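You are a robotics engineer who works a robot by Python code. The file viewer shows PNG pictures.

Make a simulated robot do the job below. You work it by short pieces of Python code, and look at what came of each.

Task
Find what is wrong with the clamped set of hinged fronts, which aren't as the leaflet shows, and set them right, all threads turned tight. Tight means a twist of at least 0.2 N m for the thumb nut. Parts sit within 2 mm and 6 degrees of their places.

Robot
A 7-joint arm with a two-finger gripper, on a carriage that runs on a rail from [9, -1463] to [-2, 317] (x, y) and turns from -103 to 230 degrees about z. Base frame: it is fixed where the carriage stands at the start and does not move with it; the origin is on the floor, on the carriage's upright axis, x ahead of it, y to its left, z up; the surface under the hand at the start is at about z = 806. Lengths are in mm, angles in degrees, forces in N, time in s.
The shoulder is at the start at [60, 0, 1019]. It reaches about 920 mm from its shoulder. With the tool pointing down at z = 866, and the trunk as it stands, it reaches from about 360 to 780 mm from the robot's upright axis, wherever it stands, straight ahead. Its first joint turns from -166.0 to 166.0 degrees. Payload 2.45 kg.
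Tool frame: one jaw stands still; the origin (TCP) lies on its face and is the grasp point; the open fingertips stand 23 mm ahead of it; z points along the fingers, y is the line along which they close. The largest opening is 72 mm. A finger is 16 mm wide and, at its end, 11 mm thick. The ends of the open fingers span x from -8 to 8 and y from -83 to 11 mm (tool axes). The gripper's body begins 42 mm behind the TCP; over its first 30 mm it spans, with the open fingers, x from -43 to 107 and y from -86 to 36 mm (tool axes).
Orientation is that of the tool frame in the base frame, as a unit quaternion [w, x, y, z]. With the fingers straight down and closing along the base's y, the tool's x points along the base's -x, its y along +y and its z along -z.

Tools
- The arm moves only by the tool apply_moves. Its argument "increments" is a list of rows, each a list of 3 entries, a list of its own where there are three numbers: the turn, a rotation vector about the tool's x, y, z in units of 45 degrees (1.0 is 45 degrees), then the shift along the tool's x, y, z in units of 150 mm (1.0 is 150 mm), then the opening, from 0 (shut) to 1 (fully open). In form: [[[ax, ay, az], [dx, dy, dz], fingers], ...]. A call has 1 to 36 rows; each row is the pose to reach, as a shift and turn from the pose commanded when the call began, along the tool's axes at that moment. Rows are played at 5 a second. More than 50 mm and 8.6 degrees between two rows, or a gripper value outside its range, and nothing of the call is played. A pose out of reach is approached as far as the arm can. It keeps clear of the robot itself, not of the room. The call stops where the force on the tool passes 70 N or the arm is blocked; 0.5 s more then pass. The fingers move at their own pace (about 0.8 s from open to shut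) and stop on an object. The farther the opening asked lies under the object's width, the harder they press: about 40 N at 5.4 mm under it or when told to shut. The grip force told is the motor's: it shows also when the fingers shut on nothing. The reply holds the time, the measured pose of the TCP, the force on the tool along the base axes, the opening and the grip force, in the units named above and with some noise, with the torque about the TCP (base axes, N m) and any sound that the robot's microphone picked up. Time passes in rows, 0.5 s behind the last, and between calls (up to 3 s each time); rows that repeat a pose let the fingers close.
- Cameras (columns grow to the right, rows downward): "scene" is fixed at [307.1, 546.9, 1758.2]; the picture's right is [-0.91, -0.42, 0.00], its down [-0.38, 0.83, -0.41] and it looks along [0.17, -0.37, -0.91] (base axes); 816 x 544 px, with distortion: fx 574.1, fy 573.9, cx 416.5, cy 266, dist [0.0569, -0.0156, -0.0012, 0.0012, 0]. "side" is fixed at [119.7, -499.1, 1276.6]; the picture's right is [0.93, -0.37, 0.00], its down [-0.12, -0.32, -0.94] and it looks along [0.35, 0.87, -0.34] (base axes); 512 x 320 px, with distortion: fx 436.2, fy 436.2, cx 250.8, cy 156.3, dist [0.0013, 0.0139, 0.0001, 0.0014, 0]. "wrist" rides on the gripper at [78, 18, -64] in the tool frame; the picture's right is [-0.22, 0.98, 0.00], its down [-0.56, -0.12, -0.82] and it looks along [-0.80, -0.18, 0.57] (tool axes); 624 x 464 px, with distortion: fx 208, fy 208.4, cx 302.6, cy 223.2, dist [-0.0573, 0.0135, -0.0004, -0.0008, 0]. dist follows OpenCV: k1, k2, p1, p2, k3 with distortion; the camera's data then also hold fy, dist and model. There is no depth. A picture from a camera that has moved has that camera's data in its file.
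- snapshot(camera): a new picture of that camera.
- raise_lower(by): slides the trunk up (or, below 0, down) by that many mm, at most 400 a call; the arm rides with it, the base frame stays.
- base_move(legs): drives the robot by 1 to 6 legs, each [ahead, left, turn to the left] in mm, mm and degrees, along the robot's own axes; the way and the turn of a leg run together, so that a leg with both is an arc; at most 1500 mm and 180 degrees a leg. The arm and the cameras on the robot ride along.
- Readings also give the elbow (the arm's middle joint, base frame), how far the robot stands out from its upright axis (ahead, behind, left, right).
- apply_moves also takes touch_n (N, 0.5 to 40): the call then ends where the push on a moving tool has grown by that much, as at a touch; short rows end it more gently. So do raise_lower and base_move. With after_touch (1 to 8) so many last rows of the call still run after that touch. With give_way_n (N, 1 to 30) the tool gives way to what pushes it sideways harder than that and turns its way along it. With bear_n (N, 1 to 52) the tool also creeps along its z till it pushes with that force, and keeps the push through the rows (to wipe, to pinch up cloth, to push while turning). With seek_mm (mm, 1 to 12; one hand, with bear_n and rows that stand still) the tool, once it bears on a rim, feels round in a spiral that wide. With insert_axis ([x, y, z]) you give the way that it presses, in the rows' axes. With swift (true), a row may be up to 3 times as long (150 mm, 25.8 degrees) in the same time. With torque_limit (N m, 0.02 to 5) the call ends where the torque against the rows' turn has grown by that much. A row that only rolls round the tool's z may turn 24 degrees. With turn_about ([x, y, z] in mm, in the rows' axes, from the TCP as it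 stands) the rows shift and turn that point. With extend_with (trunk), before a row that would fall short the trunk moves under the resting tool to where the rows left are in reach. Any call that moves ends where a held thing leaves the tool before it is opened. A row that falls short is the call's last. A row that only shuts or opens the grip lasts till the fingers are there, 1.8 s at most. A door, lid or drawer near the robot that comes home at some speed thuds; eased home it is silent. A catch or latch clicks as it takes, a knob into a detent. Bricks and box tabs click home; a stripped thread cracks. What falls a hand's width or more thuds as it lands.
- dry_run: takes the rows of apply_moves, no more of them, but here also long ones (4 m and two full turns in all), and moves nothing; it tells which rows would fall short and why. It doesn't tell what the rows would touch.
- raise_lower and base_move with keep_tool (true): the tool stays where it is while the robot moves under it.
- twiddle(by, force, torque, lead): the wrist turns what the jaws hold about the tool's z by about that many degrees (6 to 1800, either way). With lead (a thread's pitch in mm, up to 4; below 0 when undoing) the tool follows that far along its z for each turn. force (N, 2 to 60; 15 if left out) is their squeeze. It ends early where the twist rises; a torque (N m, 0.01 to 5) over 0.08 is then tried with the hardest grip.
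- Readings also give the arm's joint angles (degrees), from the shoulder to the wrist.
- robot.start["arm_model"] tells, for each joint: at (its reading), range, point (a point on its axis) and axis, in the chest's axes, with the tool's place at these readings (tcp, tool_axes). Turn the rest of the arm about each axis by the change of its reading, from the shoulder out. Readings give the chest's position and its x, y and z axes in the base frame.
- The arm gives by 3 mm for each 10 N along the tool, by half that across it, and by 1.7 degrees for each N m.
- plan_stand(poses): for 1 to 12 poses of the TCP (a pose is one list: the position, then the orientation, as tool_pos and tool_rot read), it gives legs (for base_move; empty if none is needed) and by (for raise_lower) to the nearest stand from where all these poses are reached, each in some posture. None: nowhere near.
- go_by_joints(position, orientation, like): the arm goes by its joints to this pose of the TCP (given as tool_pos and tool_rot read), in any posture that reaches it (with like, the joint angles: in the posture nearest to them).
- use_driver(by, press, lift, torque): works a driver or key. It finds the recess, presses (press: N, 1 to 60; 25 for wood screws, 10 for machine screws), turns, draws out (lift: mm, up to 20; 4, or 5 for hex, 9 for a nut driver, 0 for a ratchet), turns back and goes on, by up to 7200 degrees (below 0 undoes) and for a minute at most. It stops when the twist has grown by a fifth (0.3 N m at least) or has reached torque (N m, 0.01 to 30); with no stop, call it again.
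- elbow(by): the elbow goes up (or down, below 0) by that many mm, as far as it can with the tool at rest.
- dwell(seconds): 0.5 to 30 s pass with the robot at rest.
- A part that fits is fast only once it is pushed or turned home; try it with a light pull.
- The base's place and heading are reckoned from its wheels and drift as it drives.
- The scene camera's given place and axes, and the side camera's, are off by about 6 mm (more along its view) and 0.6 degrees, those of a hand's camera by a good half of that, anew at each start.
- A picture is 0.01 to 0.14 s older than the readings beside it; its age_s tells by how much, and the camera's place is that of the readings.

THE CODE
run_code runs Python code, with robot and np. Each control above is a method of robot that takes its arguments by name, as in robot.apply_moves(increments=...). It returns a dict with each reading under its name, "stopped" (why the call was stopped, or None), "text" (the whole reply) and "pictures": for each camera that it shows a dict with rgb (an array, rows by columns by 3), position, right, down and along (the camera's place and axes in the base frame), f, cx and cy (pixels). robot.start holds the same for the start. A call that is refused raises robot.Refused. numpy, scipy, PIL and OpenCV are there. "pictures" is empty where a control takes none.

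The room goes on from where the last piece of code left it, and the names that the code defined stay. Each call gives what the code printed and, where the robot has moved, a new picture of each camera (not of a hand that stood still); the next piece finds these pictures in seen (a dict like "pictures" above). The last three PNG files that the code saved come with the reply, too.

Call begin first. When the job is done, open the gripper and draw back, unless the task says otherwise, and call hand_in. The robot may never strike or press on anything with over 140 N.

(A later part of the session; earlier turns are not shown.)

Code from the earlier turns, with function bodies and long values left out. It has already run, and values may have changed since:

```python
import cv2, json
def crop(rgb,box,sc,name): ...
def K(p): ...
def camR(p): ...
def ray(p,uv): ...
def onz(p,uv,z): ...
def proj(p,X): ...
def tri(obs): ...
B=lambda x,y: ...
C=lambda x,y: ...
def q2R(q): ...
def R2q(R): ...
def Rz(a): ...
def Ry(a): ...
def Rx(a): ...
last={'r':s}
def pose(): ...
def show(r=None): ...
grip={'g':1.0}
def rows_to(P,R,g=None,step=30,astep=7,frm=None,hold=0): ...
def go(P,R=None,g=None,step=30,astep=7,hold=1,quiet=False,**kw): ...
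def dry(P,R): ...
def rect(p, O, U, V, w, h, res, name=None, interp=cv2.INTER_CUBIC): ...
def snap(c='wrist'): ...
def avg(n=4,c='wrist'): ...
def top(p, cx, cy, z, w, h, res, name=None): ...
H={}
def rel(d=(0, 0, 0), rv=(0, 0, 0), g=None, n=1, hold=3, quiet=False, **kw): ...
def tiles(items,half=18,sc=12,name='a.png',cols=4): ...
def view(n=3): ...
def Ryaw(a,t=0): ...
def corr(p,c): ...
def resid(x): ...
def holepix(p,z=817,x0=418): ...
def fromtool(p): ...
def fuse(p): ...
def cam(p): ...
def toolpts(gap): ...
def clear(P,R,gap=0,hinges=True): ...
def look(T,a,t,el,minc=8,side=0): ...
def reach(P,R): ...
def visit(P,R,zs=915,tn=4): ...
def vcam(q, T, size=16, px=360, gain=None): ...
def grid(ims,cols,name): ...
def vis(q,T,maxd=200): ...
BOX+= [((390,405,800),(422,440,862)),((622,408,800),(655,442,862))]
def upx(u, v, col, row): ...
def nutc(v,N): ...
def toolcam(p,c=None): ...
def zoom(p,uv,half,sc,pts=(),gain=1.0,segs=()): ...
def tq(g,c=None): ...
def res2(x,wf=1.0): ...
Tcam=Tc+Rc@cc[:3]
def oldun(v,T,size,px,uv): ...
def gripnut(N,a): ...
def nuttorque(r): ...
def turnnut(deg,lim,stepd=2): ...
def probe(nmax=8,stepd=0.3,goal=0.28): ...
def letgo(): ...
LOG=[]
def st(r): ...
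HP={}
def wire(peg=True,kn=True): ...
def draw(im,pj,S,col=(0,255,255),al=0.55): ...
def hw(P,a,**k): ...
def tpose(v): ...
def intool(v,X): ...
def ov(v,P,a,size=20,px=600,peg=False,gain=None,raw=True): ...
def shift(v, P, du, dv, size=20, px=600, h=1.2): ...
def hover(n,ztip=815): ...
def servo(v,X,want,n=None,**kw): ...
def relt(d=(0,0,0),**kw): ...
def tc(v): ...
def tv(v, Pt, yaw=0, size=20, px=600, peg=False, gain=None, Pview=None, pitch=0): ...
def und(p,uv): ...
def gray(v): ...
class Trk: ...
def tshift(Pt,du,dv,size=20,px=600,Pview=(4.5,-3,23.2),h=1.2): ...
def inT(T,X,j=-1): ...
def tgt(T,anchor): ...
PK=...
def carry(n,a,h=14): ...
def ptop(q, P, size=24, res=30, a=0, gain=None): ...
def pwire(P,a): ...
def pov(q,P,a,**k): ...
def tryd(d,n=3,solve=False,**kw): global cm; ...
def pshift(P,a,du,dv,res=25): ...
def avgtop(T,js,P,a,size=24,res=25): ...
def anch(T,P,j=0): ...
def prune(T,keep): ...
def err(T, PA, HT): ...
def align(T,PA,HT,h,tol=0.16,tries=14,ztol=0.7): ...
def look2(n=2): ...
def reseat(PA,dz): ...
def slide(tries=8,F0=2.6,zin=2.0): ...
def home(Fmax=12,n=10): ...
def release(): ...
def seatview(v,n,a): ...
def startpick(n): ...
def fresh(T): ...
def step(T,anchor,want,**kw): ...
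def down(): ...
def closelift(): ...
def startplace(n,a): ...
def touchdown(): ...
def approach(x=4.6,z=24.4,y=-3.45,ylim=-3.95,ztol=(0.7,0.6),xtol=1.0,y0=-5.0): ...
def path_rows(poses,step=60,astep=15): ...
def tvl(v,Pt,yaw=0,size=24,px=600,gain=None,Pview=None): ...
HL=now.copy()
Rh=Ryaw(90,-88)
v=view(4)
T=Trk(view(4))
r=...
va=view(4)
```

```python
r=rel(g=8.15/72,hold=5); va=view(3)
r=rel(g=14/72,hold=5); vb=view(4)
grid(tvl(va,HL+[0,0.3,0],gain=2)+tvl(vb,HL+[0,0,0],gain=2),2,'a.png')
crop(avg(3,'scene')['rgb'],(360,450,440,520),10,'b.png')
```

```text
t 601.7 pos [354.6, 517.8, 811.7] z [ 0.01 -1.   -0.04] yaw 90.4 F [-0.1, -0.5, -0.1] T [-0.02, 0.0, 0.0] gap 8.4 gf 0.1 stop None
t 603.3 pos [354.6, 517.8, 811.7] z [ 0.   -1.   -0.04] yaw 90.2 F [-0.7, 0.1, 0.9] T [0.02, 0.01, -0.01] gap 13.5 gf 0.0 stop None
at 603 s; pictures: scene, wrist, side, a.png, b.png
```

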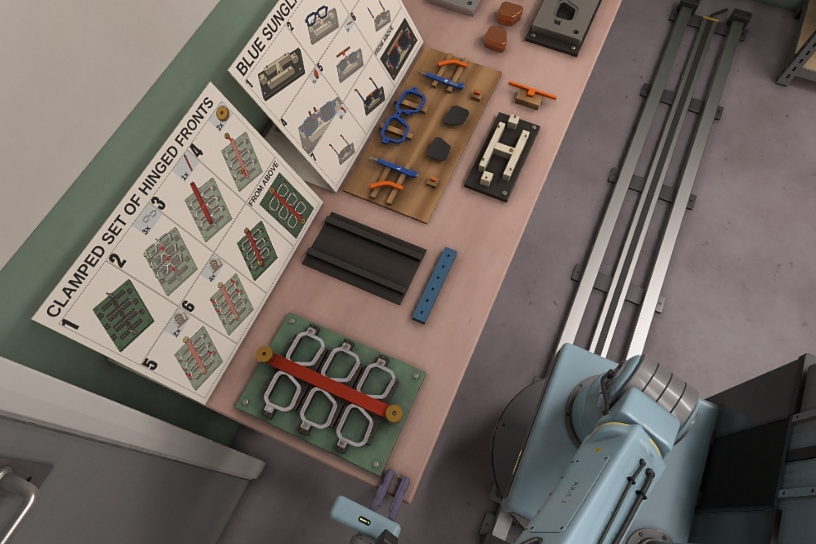

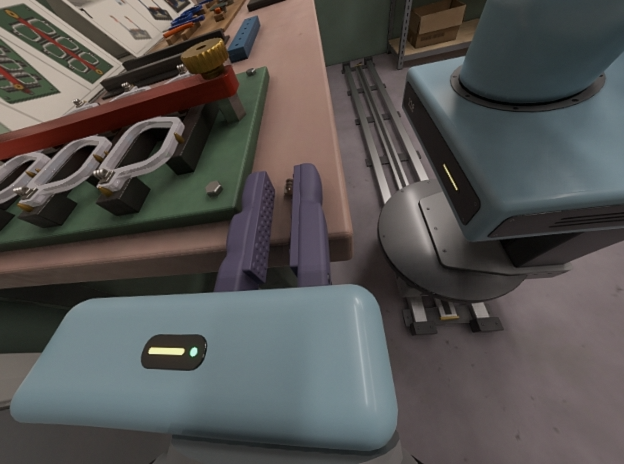

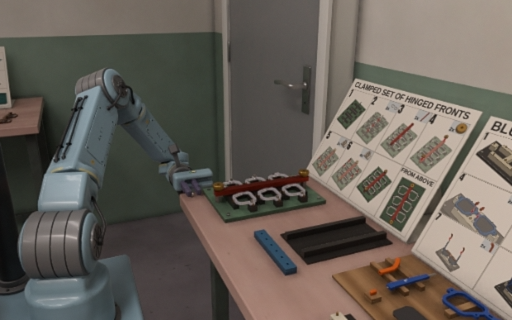

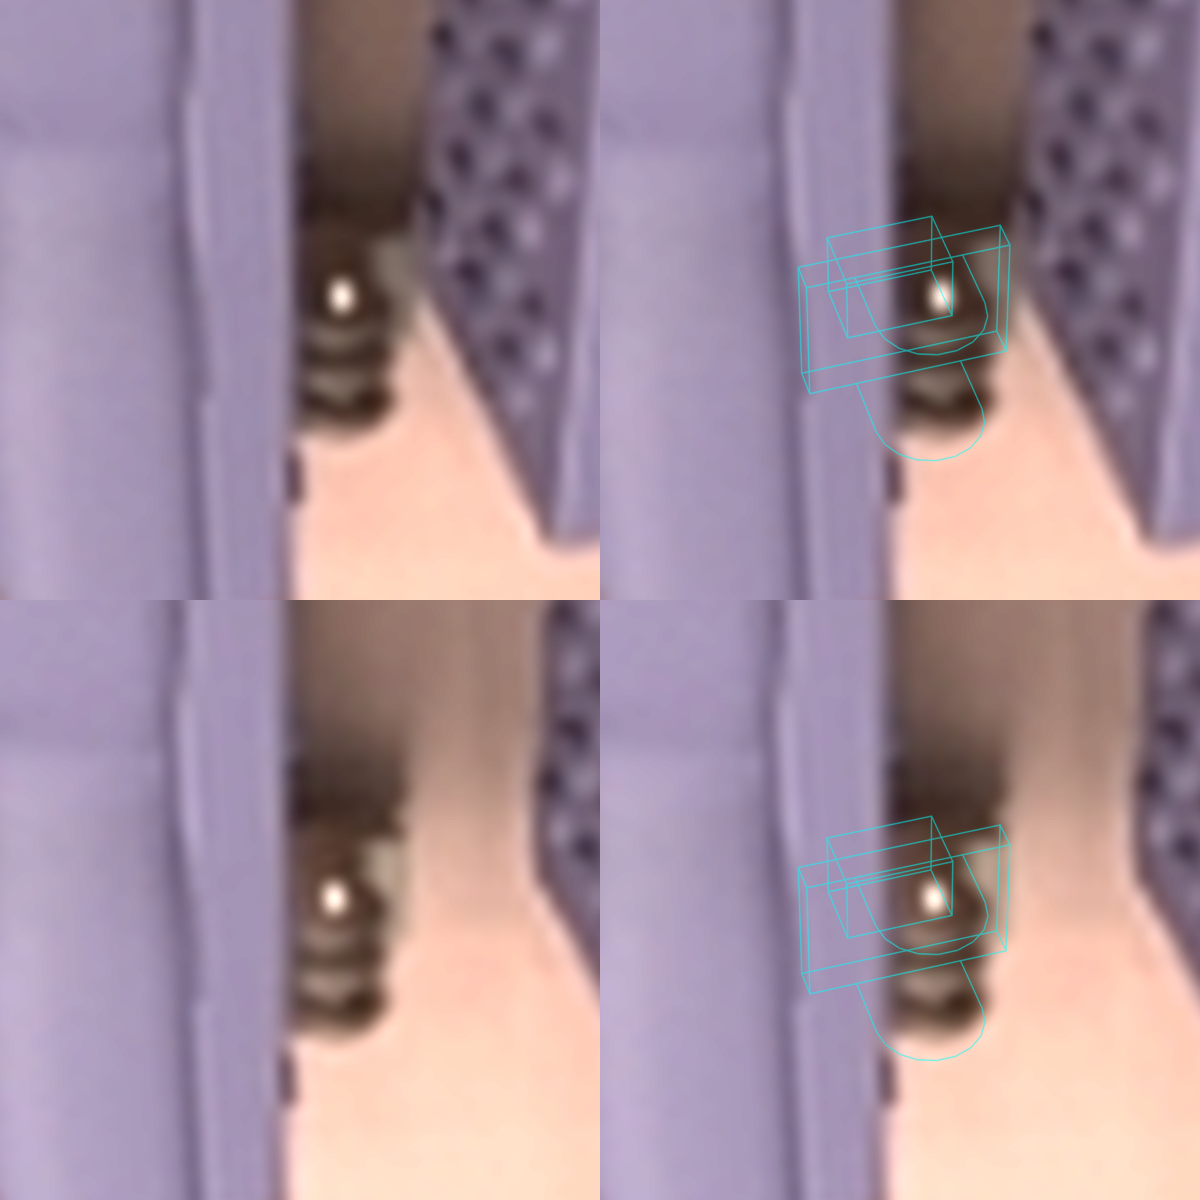

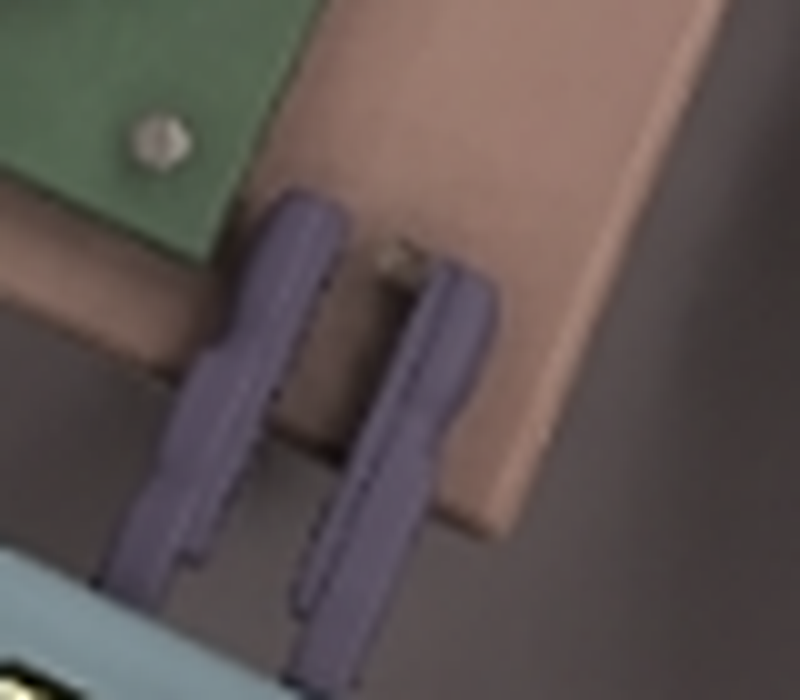

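```python
r=st(robot.apply_moves(increments=[[[0,0,0],[0.3/150,3.2/150,0],17.5/72]]*4)); grip['g']=17.5/72; show()
va=view(3)
rel([0,0,20],n=5); vb=view(3)
go([352,518,900],Rh,step=15,quiet=True)
go([356,495,925],Ryaw(90,-45),step=15,astep=5,quiet=True)
go([360,480,930],Ryaw(90),step=15,astep=5,quiet=True)
Q=np.array([358.8,497.6,803.])
ims=[]
go([352,535,880],Ryaw(90),quiet=True)
go(Q+Rz(90)@np.array([52,-15,55]),Ryaw(90),hold=3); v=view(5)
ims.append(np.ascontiguousarray(np.clip(top(cam(v),Q[0],Q[1],804.2,20,20,30)*1.4,0,255).astype(np.uint8)))
ims.append(vcam(cam(vb),Q+[0,0,2],size=20,px=600)[0])
grid(ims,2,'a.png')
```

```text
t 604.2 pos [351.6, 519.0, 811.8] z [ 0.01 -1.   -0.04] yaw 90.3 F [0.3, -0.5, 0.1] T [-0.03, 0.0, 0.01] gap 17.8 gf 0.0 stop None
t 605.9 pos [350.4, 518.0, 830.5] z [ 0.01 -1.   -0.04] yaw 90.3 F [0.2, 0.6, -0.9] T [0.0, 0.0, -0.02] gap 17.8 gf 0.0 stop None
t 613.9 pos [371.8, 548.3, 857.1] z [-0.  0. -1.] yaw 90.2 F [-0.4, 0.9, 0.1] T [0.01, 0.04, -0.05] gap 17.8 gf 0.0 stop None
at 614 s; pictures: scene, wrist, side, a.png
```

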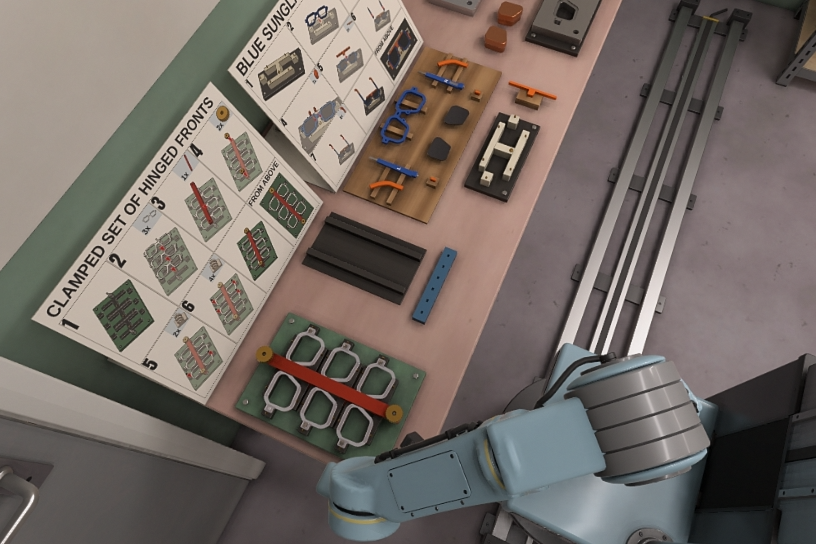

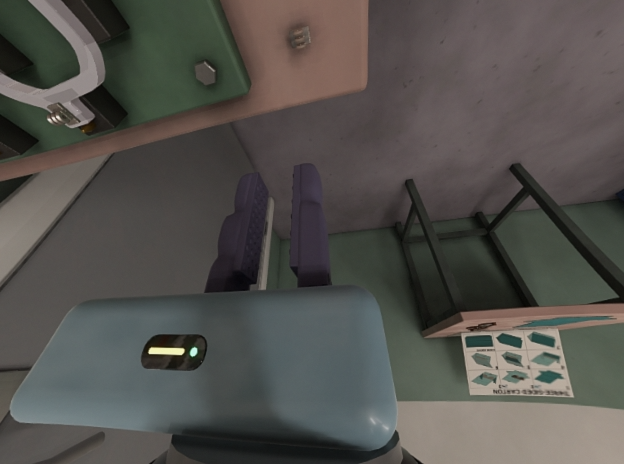

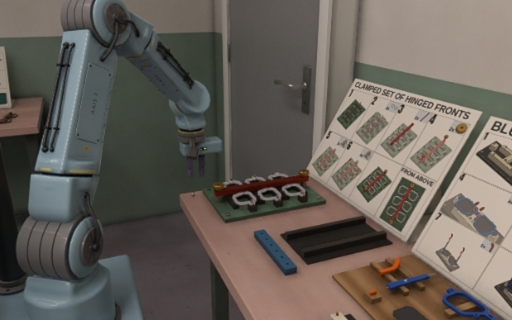

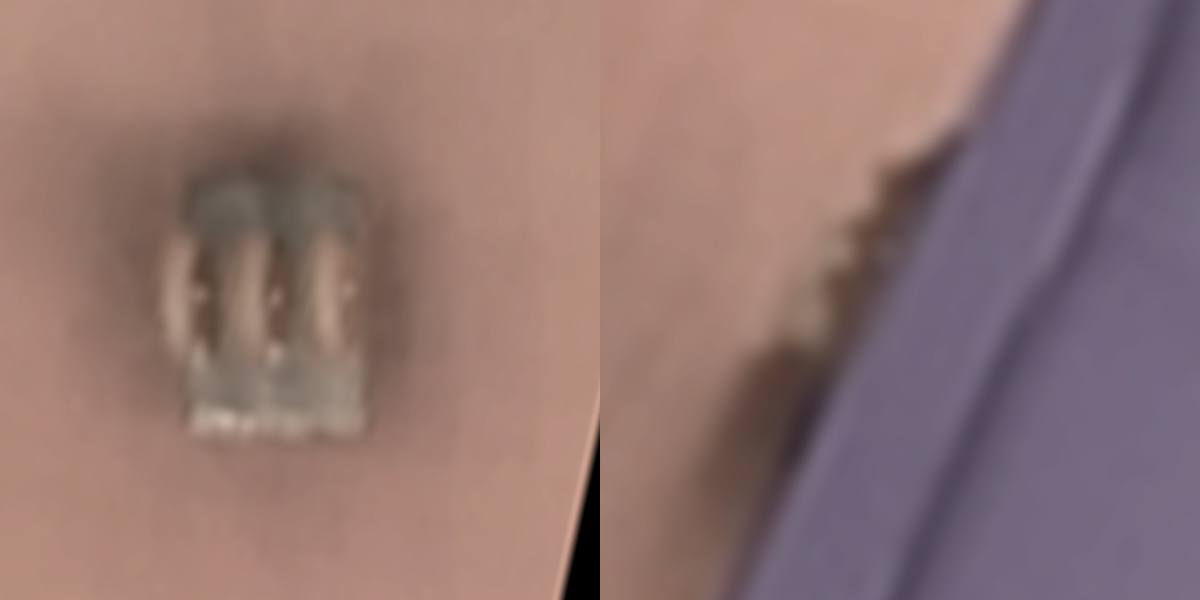

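```python
HP['h2']=[np.array([358.6,498.4,803.3]),0.3]; H['h2']=HP['h2'][0]
cur='h2'; T,Pt=startpick(cur)
PV=Pt-[0,0,1]; print(clear(pose()[0]-[0,0,15],pose()[1],14,hinges=False) , clear(pose()[0]-[0,0,0],pose()[1],14,hinges=False))
grid(tv(T.v[0],Pt,Pview=PV),2,'a.png')
```

```text
t 622.3 pos [364.1, 504.2, 838.7] z [ 0. -0. -1.] yaw 0.3 F [-0.3, -0.1, -0.3] T [0.0, -0.02, 0.0] gap 13.5 gf 0.0 stop None
[0.12 0.13 0.02]
hinge in tool [ 5.41 -5.88 35.38]
0.6560885708486239 8.240204474970387
at 622 s; pictures: scene, wrist, side, a.png
```

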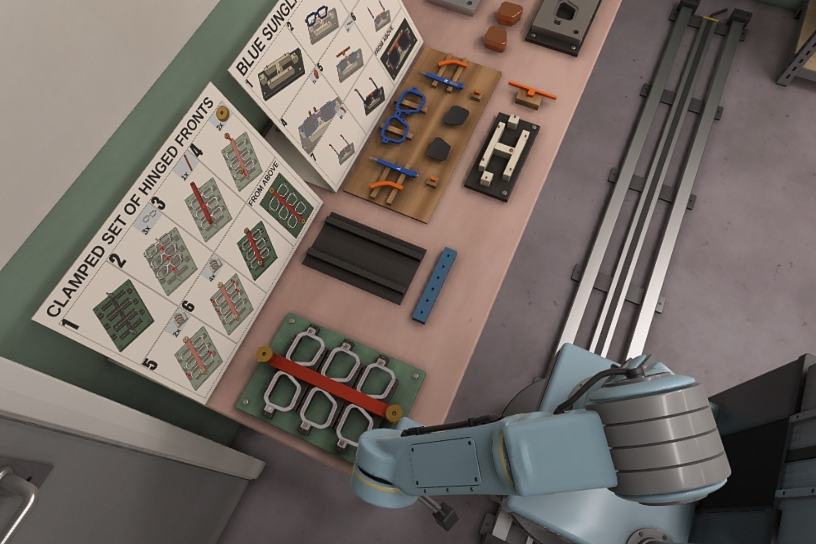

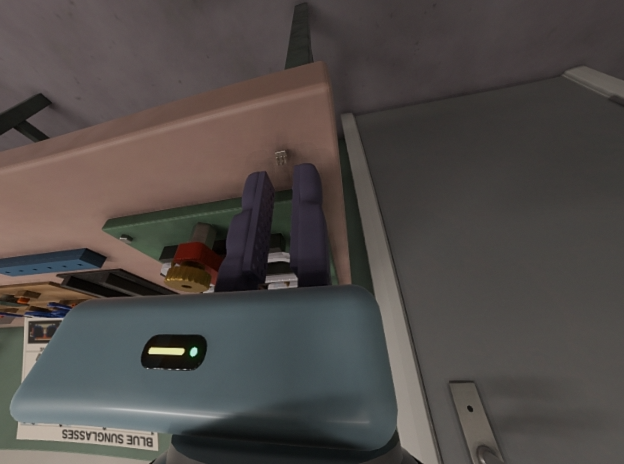

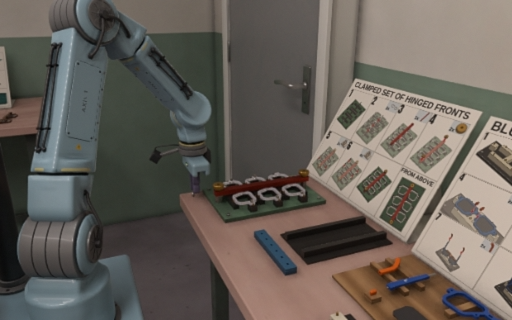

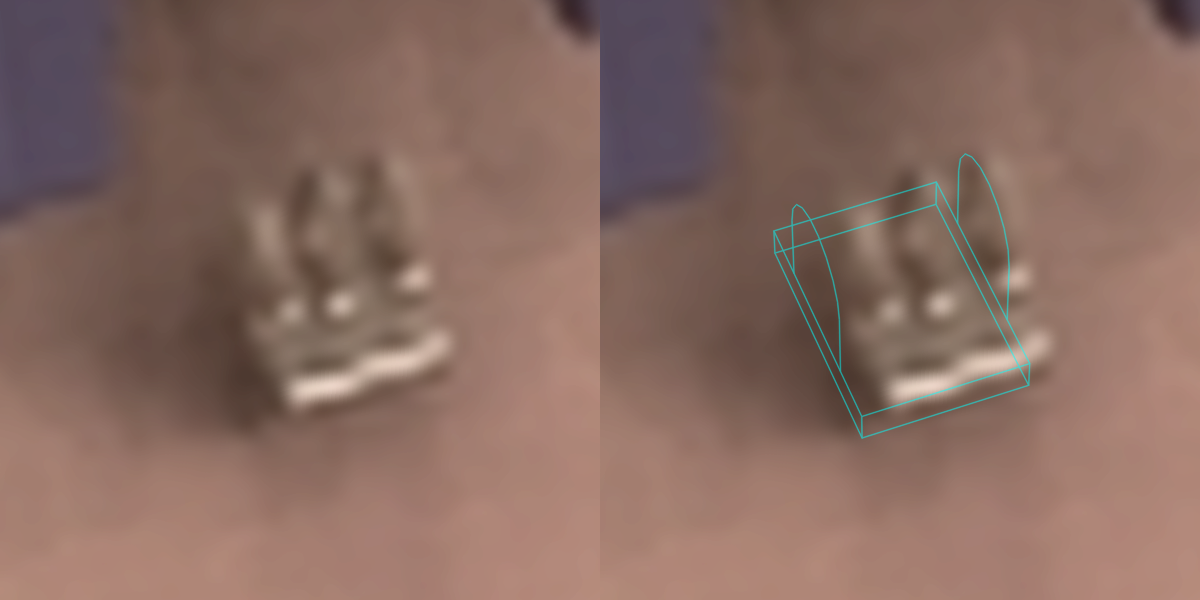

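```python
Pt=tshift(Pt,25,-17,Pview=PV); anchor=(0,Pt); print(Pt)
now=down()
Pt=Tcam+(now-Tcam)*(20.2-Tcam[2])/(now[2]-Tcam[2]); print(Pt)
grid(tv(T.v[-1],Pt),2,'a.png')
```

```text
[ 5.04 -6.92 35.38]
cmd [ 0.54 -0.63  3.89] -> now [ 4.02 -6.52 31.49] F [1.2, 0.7, -0.7]
t 627.0 pos [363.1, 502.3, 822.7] z [ 0. -0. -1.] yaw 0.3 F [0.6, -0.1, 0.1] T [0.0, 0.04, 0.01] gap 13.5 gf 0.1 stop stopped in row 15: the force on the tool changed by as much as was asked; the commanded pose now lies on the row's line, as far along as the tool got
t 628.1 pos [363.1, 502.2, 822.7] z [ 0. -0. -1.] yaw 0.3 F [0.0, -0.7, 3.0] T [0.06, -0.01, 0.02] gap 13.5 gf 0.1 stop None
touch [363.52 502.56 822.95] [ 4.47 -5.14 19.73]
[ 4.06 -5.29 20.2 ]
at 628 s; pictures: scene, wrist, side, a.png
```

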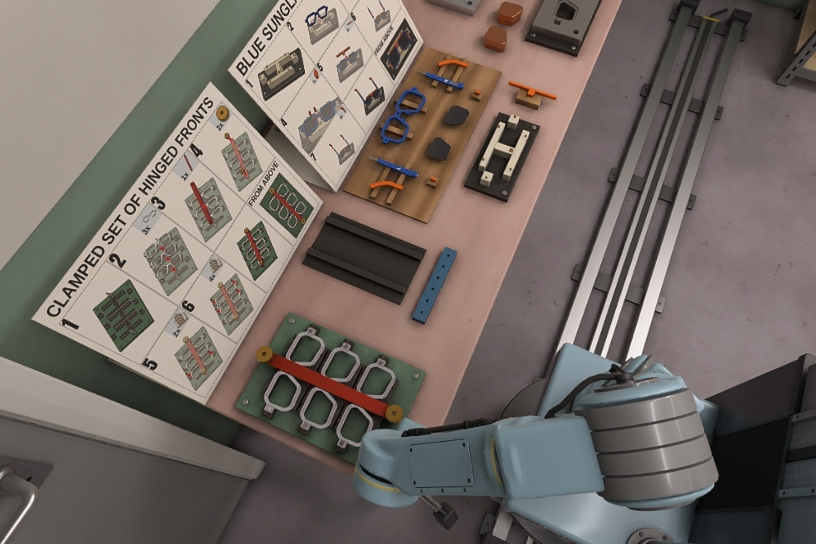

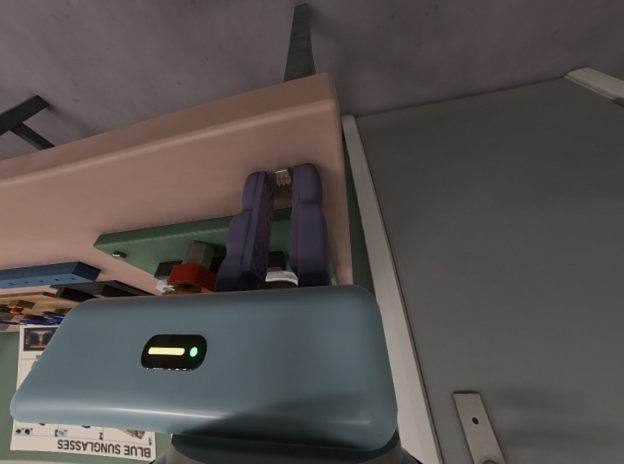

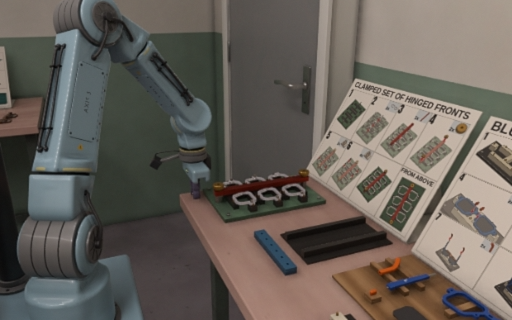

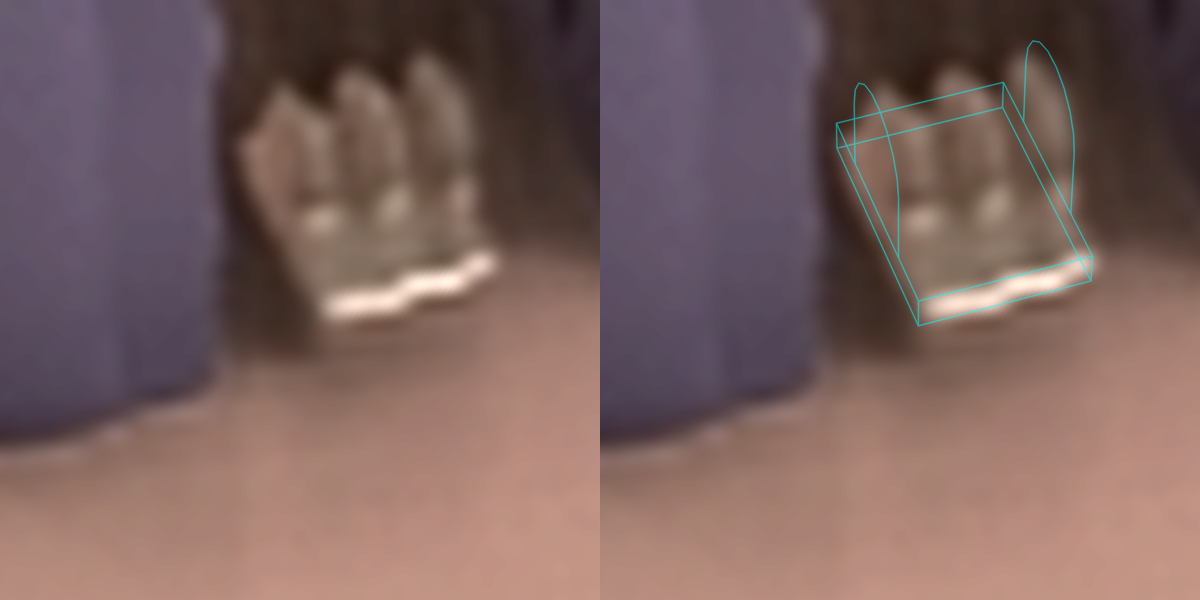

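```python
anchor=(len(T.v)-1,tshift(Pt,5,8))
now=approach(y=-3.6,ylim=-4.0,ztol=(0.8,0.7))
grid(tv(T.v[-1],now),2,'a.png')
```

```text
cmd [-0.15 -0.33 -4.8 ] now [ 4.28 -5.47 24.31]
cmd [-0.32 -1.87 -0.09] now [ 5.1  -3.54 24.24]
at 631 s; pictures: scene, wrist, side, a.png
```

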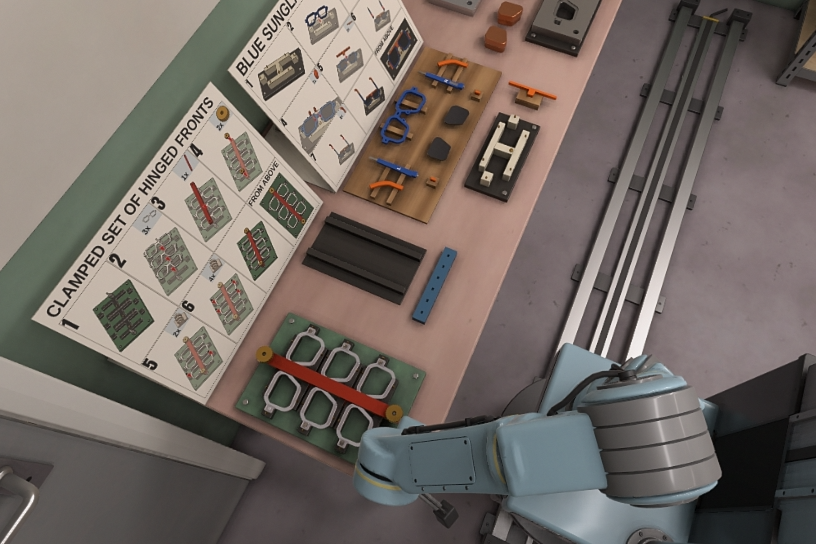

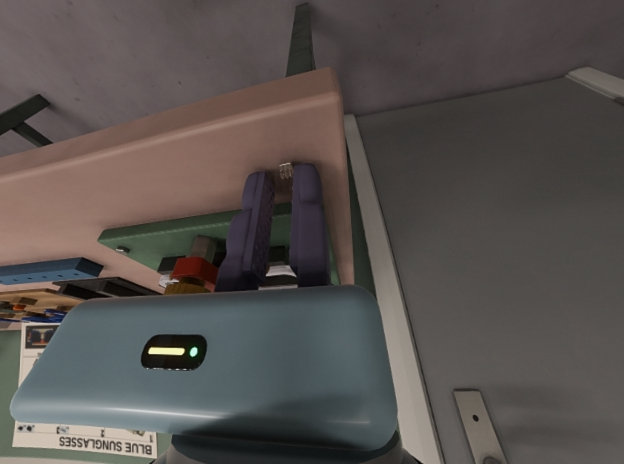

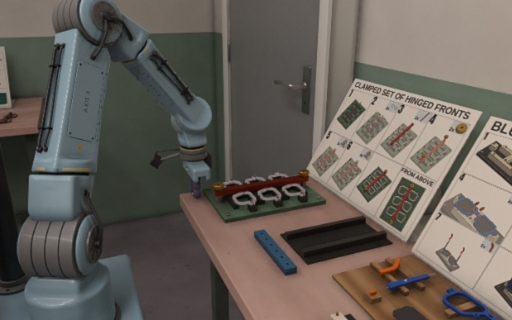

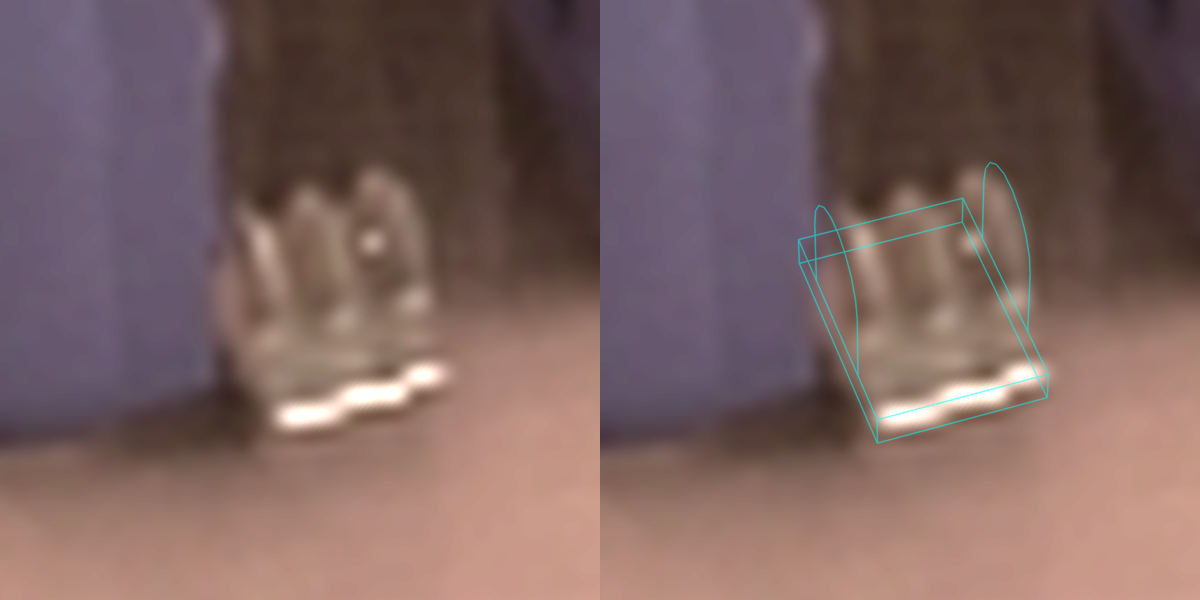

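```python
HT=np.array([5.05,-2.7,24.24])
vb=closelift()
grid(tv(vb,HT),2,'b.png')
assert 5.5<last['r']['finger_gap']<6.6
H.pop('h2',None)
A_=-89.3; cur='fl'; PK['fl']=np.array([593.3,493.2,830.7])
T=startplace(cur,A_); Pp=PK[cur].copy()
grid(avgtop(T,[0,3,4,5,6],Pp,A_,size=20,res=30)+tv(T.v[1],HT),2,'a.png')
```

```text
t 633.6 pos [363.5, 500.6, 827.7] z [ 0. -0. -1.] yaw 0.3 F [-0.5, 0.6, 0.0] T [0.0, 0.04, -0.02] gap 6.3 gf 38.9 stop None
t 635.3 pos [364.0, 501.9, 841.4] z [ 0. -0. -1.] yaw 0.3 F [-0.5, -0.4, 0.7] T [0.0, -0.01, 0.01] gap 6.3 gf 39.3 stop None
t 642.3 pos [595.7, 486.4, 869.3] z [ 0. -0. -1.] yaw -89.4 F [0.2, -0.8, -0.6] T [0.0, 0.0, 0.0] gap 6.3 gf 39.2 stop None
[0.17 0.16 0.13 0.07 0.12 0.06]
at 650 s; pictures: scene, wrist, side, b.png, a.png
```

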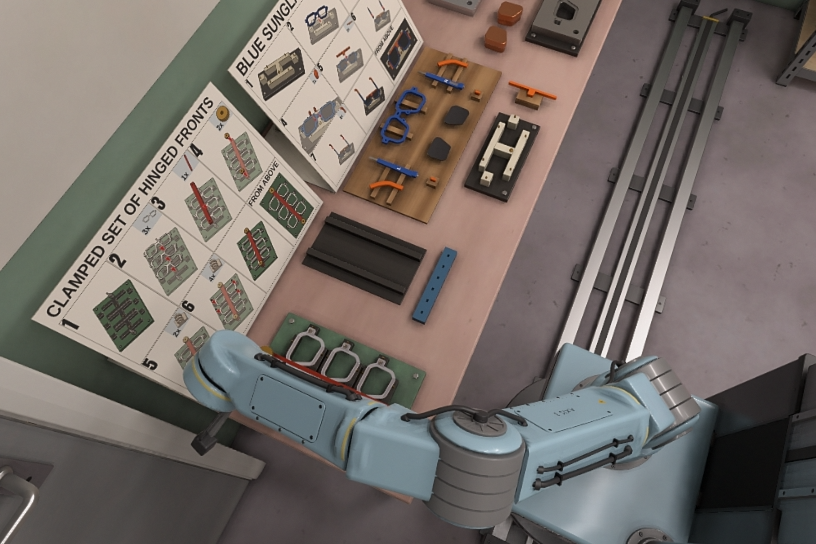

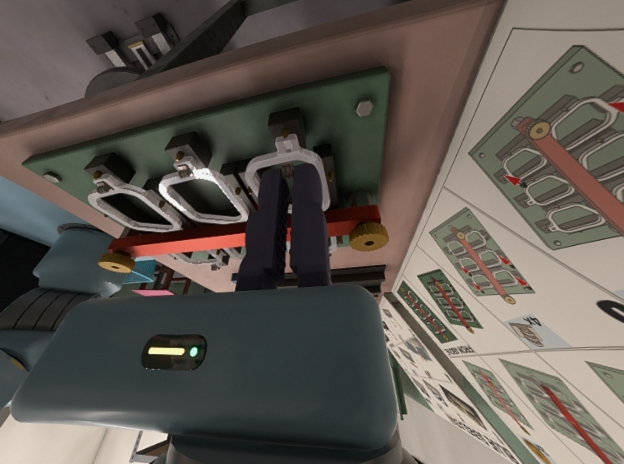

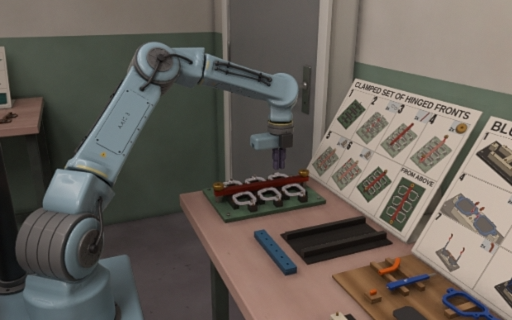

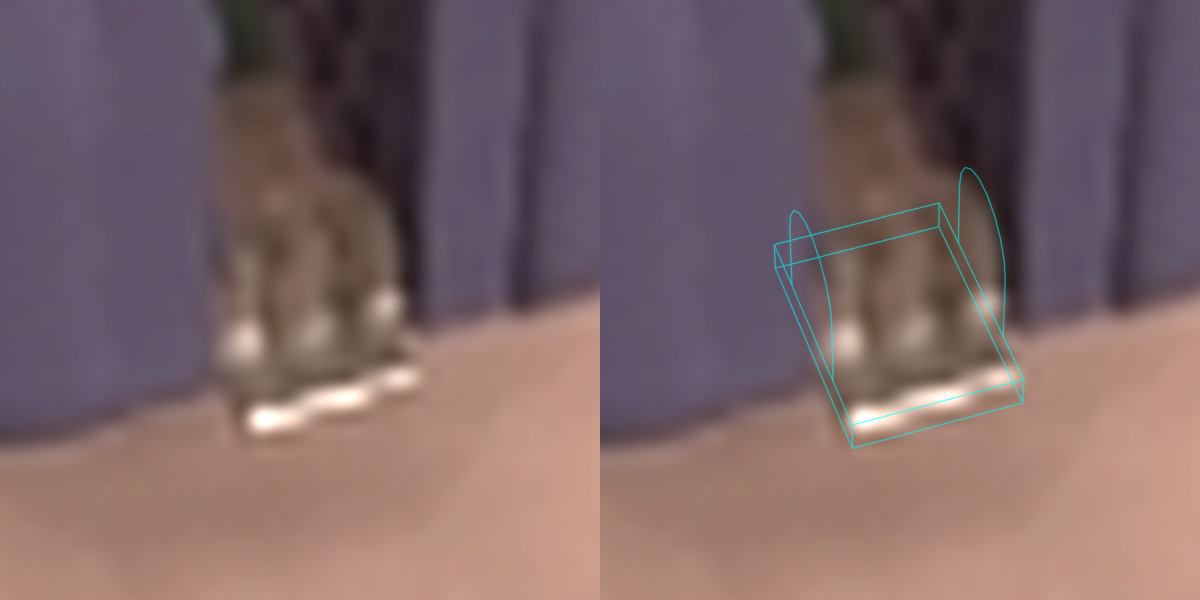

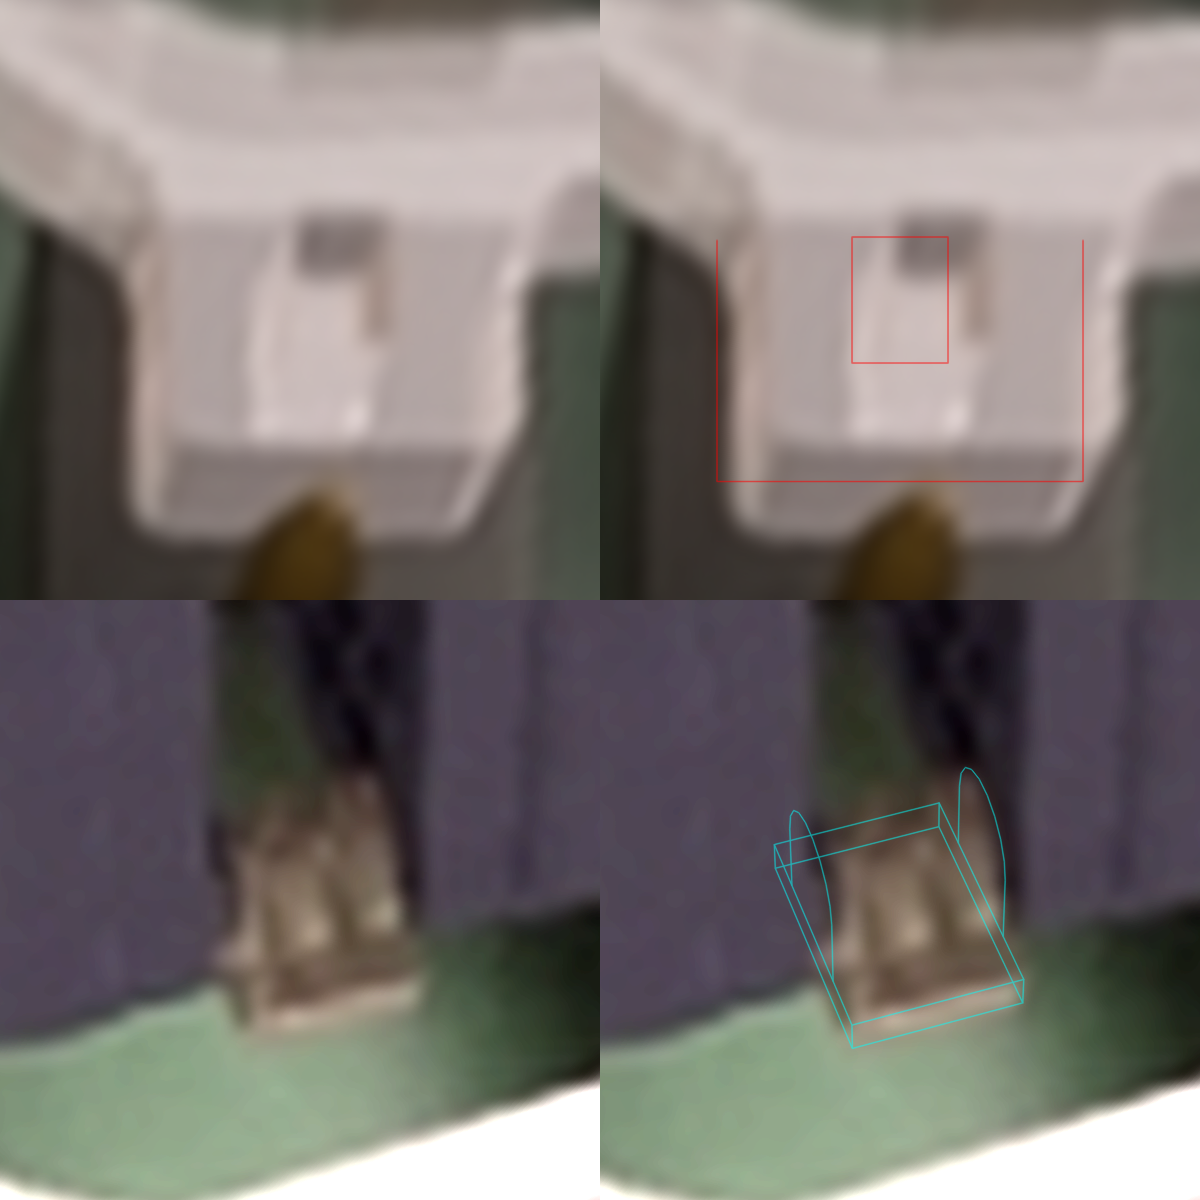

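```python
HT=tshift(HT,-2,-2); print(HT)
Pp=pshift(Pp,A_,43.5,-22,res=30); PA=anch(T,Pp,0)
e,F=touchdown()
if e[2]>1.8: slide(tries=6,zin=1.6)
grid(tv(T.v[-1],HT,gain=1.8),2,'b.png')
```

```text
[ 4.95 -2.67 24.24]
0 cmd [ 0.96 -1.12 10.76] err [-0.15 -0.71  4.81] F [-0.1, 0.0, -0.2]
1 cmd [-0.15 -0.71 -0.19] err [0.54 0.45 5.77] F [0.9, -0.7, 0.1]
2 cmd [0.27 0.23 0.38] err [-0.37  0.82  5.94] F [-0.5, 0.4, -0.6]
3 cmd [-0.12  0.27  0.31] err [-0.82 -0.19  4.91] F [0.1, 0.3, 0.7]
4 cmd [-0.2  -0.05 -0.02] err [ 0.05 -0.66  5.01] F [0.0, -0.1, -0.1]
t 657.6 pos [595.2, 486.3, 855.2] z [ 0. -0. -1.] yaw -89.4 F [0.1, 0.1, 0.3] T [-0.04, 0.0, -0.01] gap 6.3 gf 39.0 stop None
err [0.58 0.02 0.41] Ftool [ 0.1  0.1 -0.3] gap 6.3
at 658 s; pictures: scene, wrist, side, b.png
```

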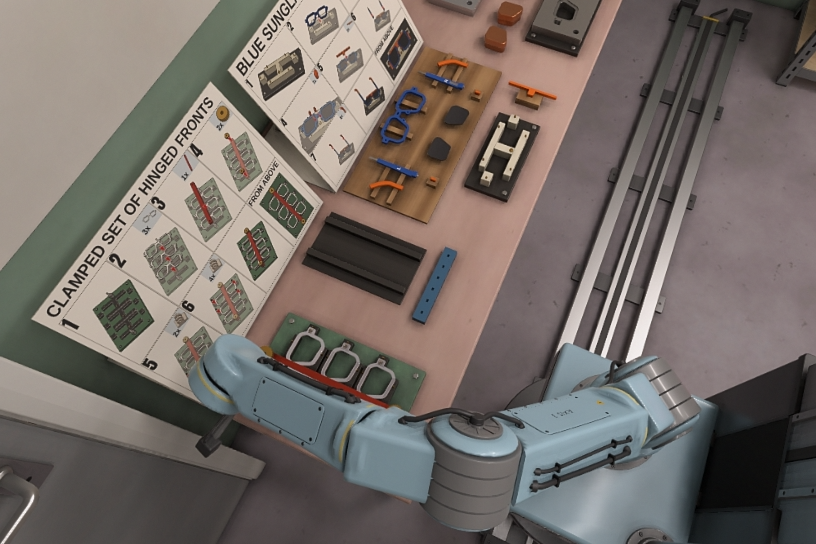

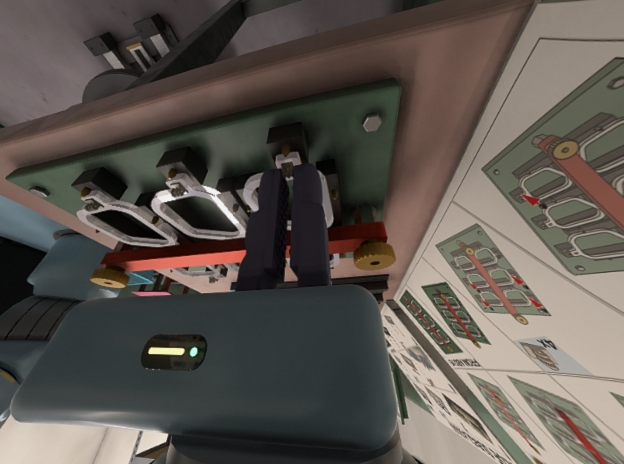

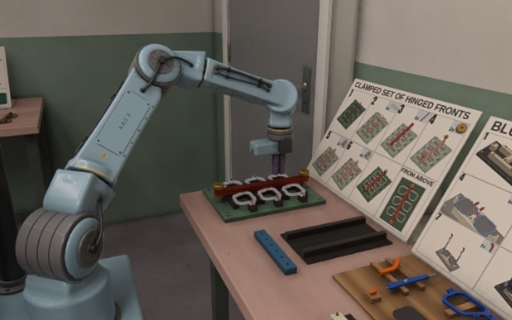

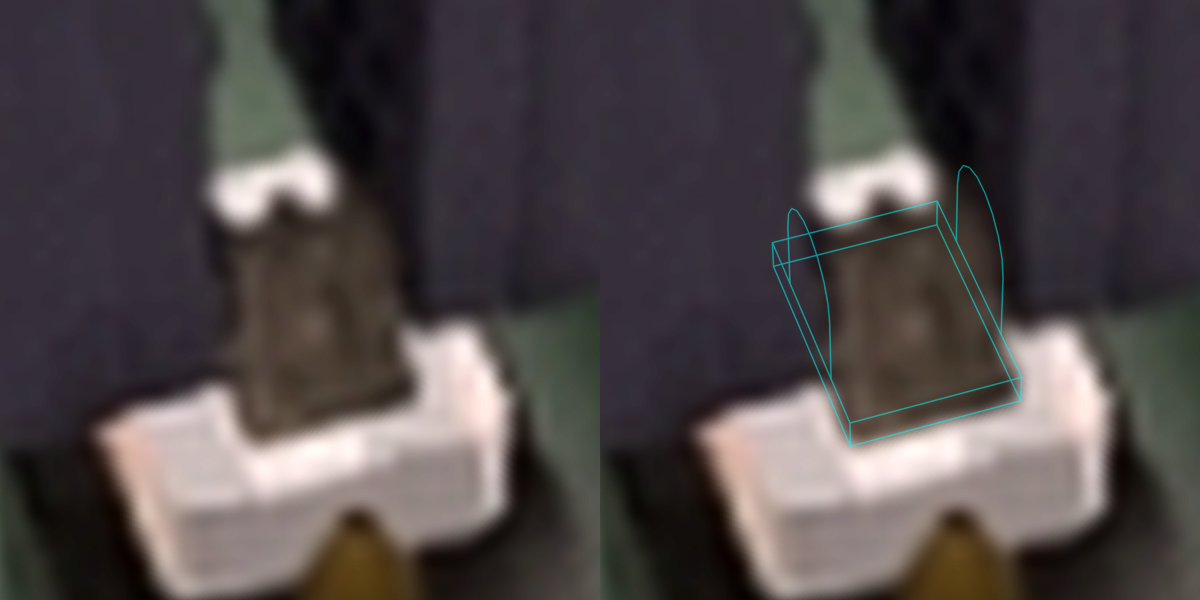

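```python
n0=len(LOG); home(Fmax=10)
assert any('snap' in t for t in LOG[n0:])
v=release()
BOX[4]=((425,342,800),(625,505,839))
GV2={}
for n,a,t,el in [('fl',-90,25,48),('ml',-90,25,48),('nl',-90,25,48)]:
    P,R,h=look(PK[n],a,t,el,minc=11)
    v=visit(P,R,zs=930)
    if v: GV2[(n,a)]=v
ims=[]
for k,v in GV2.items():
    im,pj,un,el,az=vcam(cam(v),PK[k[0]],size=26,px=520); cv2.putText(im,f'{k} el{el:.0f} az{az:.0f}',(5,20),0,0.6,(255,255,0),1); ims.append(im)
grid(ims,3,'a.png')
```

```text
err [-0.21  0.43  0.21] Ftool [-0.53  0.45 -2.37] gap 6.3
  ** heard snap
  ## heard: snap
err [-0.15  0.36  0.44] Ftool [ 0.89  2.38 -4.88] gap 6.3
err [-0.15  0.32  0.41] Ftool [ 0.03  0.55 -6.75] gap 6.3
err [-0.15  0.29  0.39] Ftool [ 0.    0.82 -8.84] gap 6.3
err [-0.15  0.28  0.36] Ftool [ -0.35   0.52 -11.07] gap 6.3
err [-0.07  0.21  0.4 ] Ftool [ 1.47 -0.4  -4.53] gap 6.3
t 669.2 pos [596.3, 487.0, 868.0] z [ 0. -0. -1.] yaw -89.2 F [-1.0, 0.3, 1.2] T [-0.04, 0.03, 0.03] gap 11.7 gf 0.0 stop None
t 673.7 pos [573.8, 460.5, 875.4] z [-0.   -0.42 -0.91] yaw -90.3 F [-0.1, 0.5, 0.3] T [-0.03, 0.0, 0.01] gap 11.7 gf 0.2 stop None
[-59.2, 51.3, -57.2, 78.7, -8.8, 88.8, 71.2] [257.7, 513.3, 1108.9]
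t 677.9 pos [506.6, 464.7, 879.0] z [-0.01 -0.43 -0.9 ] yaw -89.9 F [0.5, -0.9, 0.0] T [-0.01, -0.01, 0.02] gap 11.7 gf 0.0 stop None
[-69.6, 45.7, -60.6, 92.5, -8.2, 82.6, 75.2] [197.4, 515.0, 1140.6]
t 682.1 pos [439.1, 466.6, 881.2] z [-0.01 -0.42 -0.91] yaw -89.8 F [-0.5, -0.5, -0.3] T [-0.02, 0.0, 0.03] gap 11.7 gf 0.0 stop None
[-80.7, 40.9, -64.8, 104.2, -7.9, 77.8, 80.2] [136.5, 513.4, 1167.3]
at 682 s; pictures: scene, wrist, side, a.png
```

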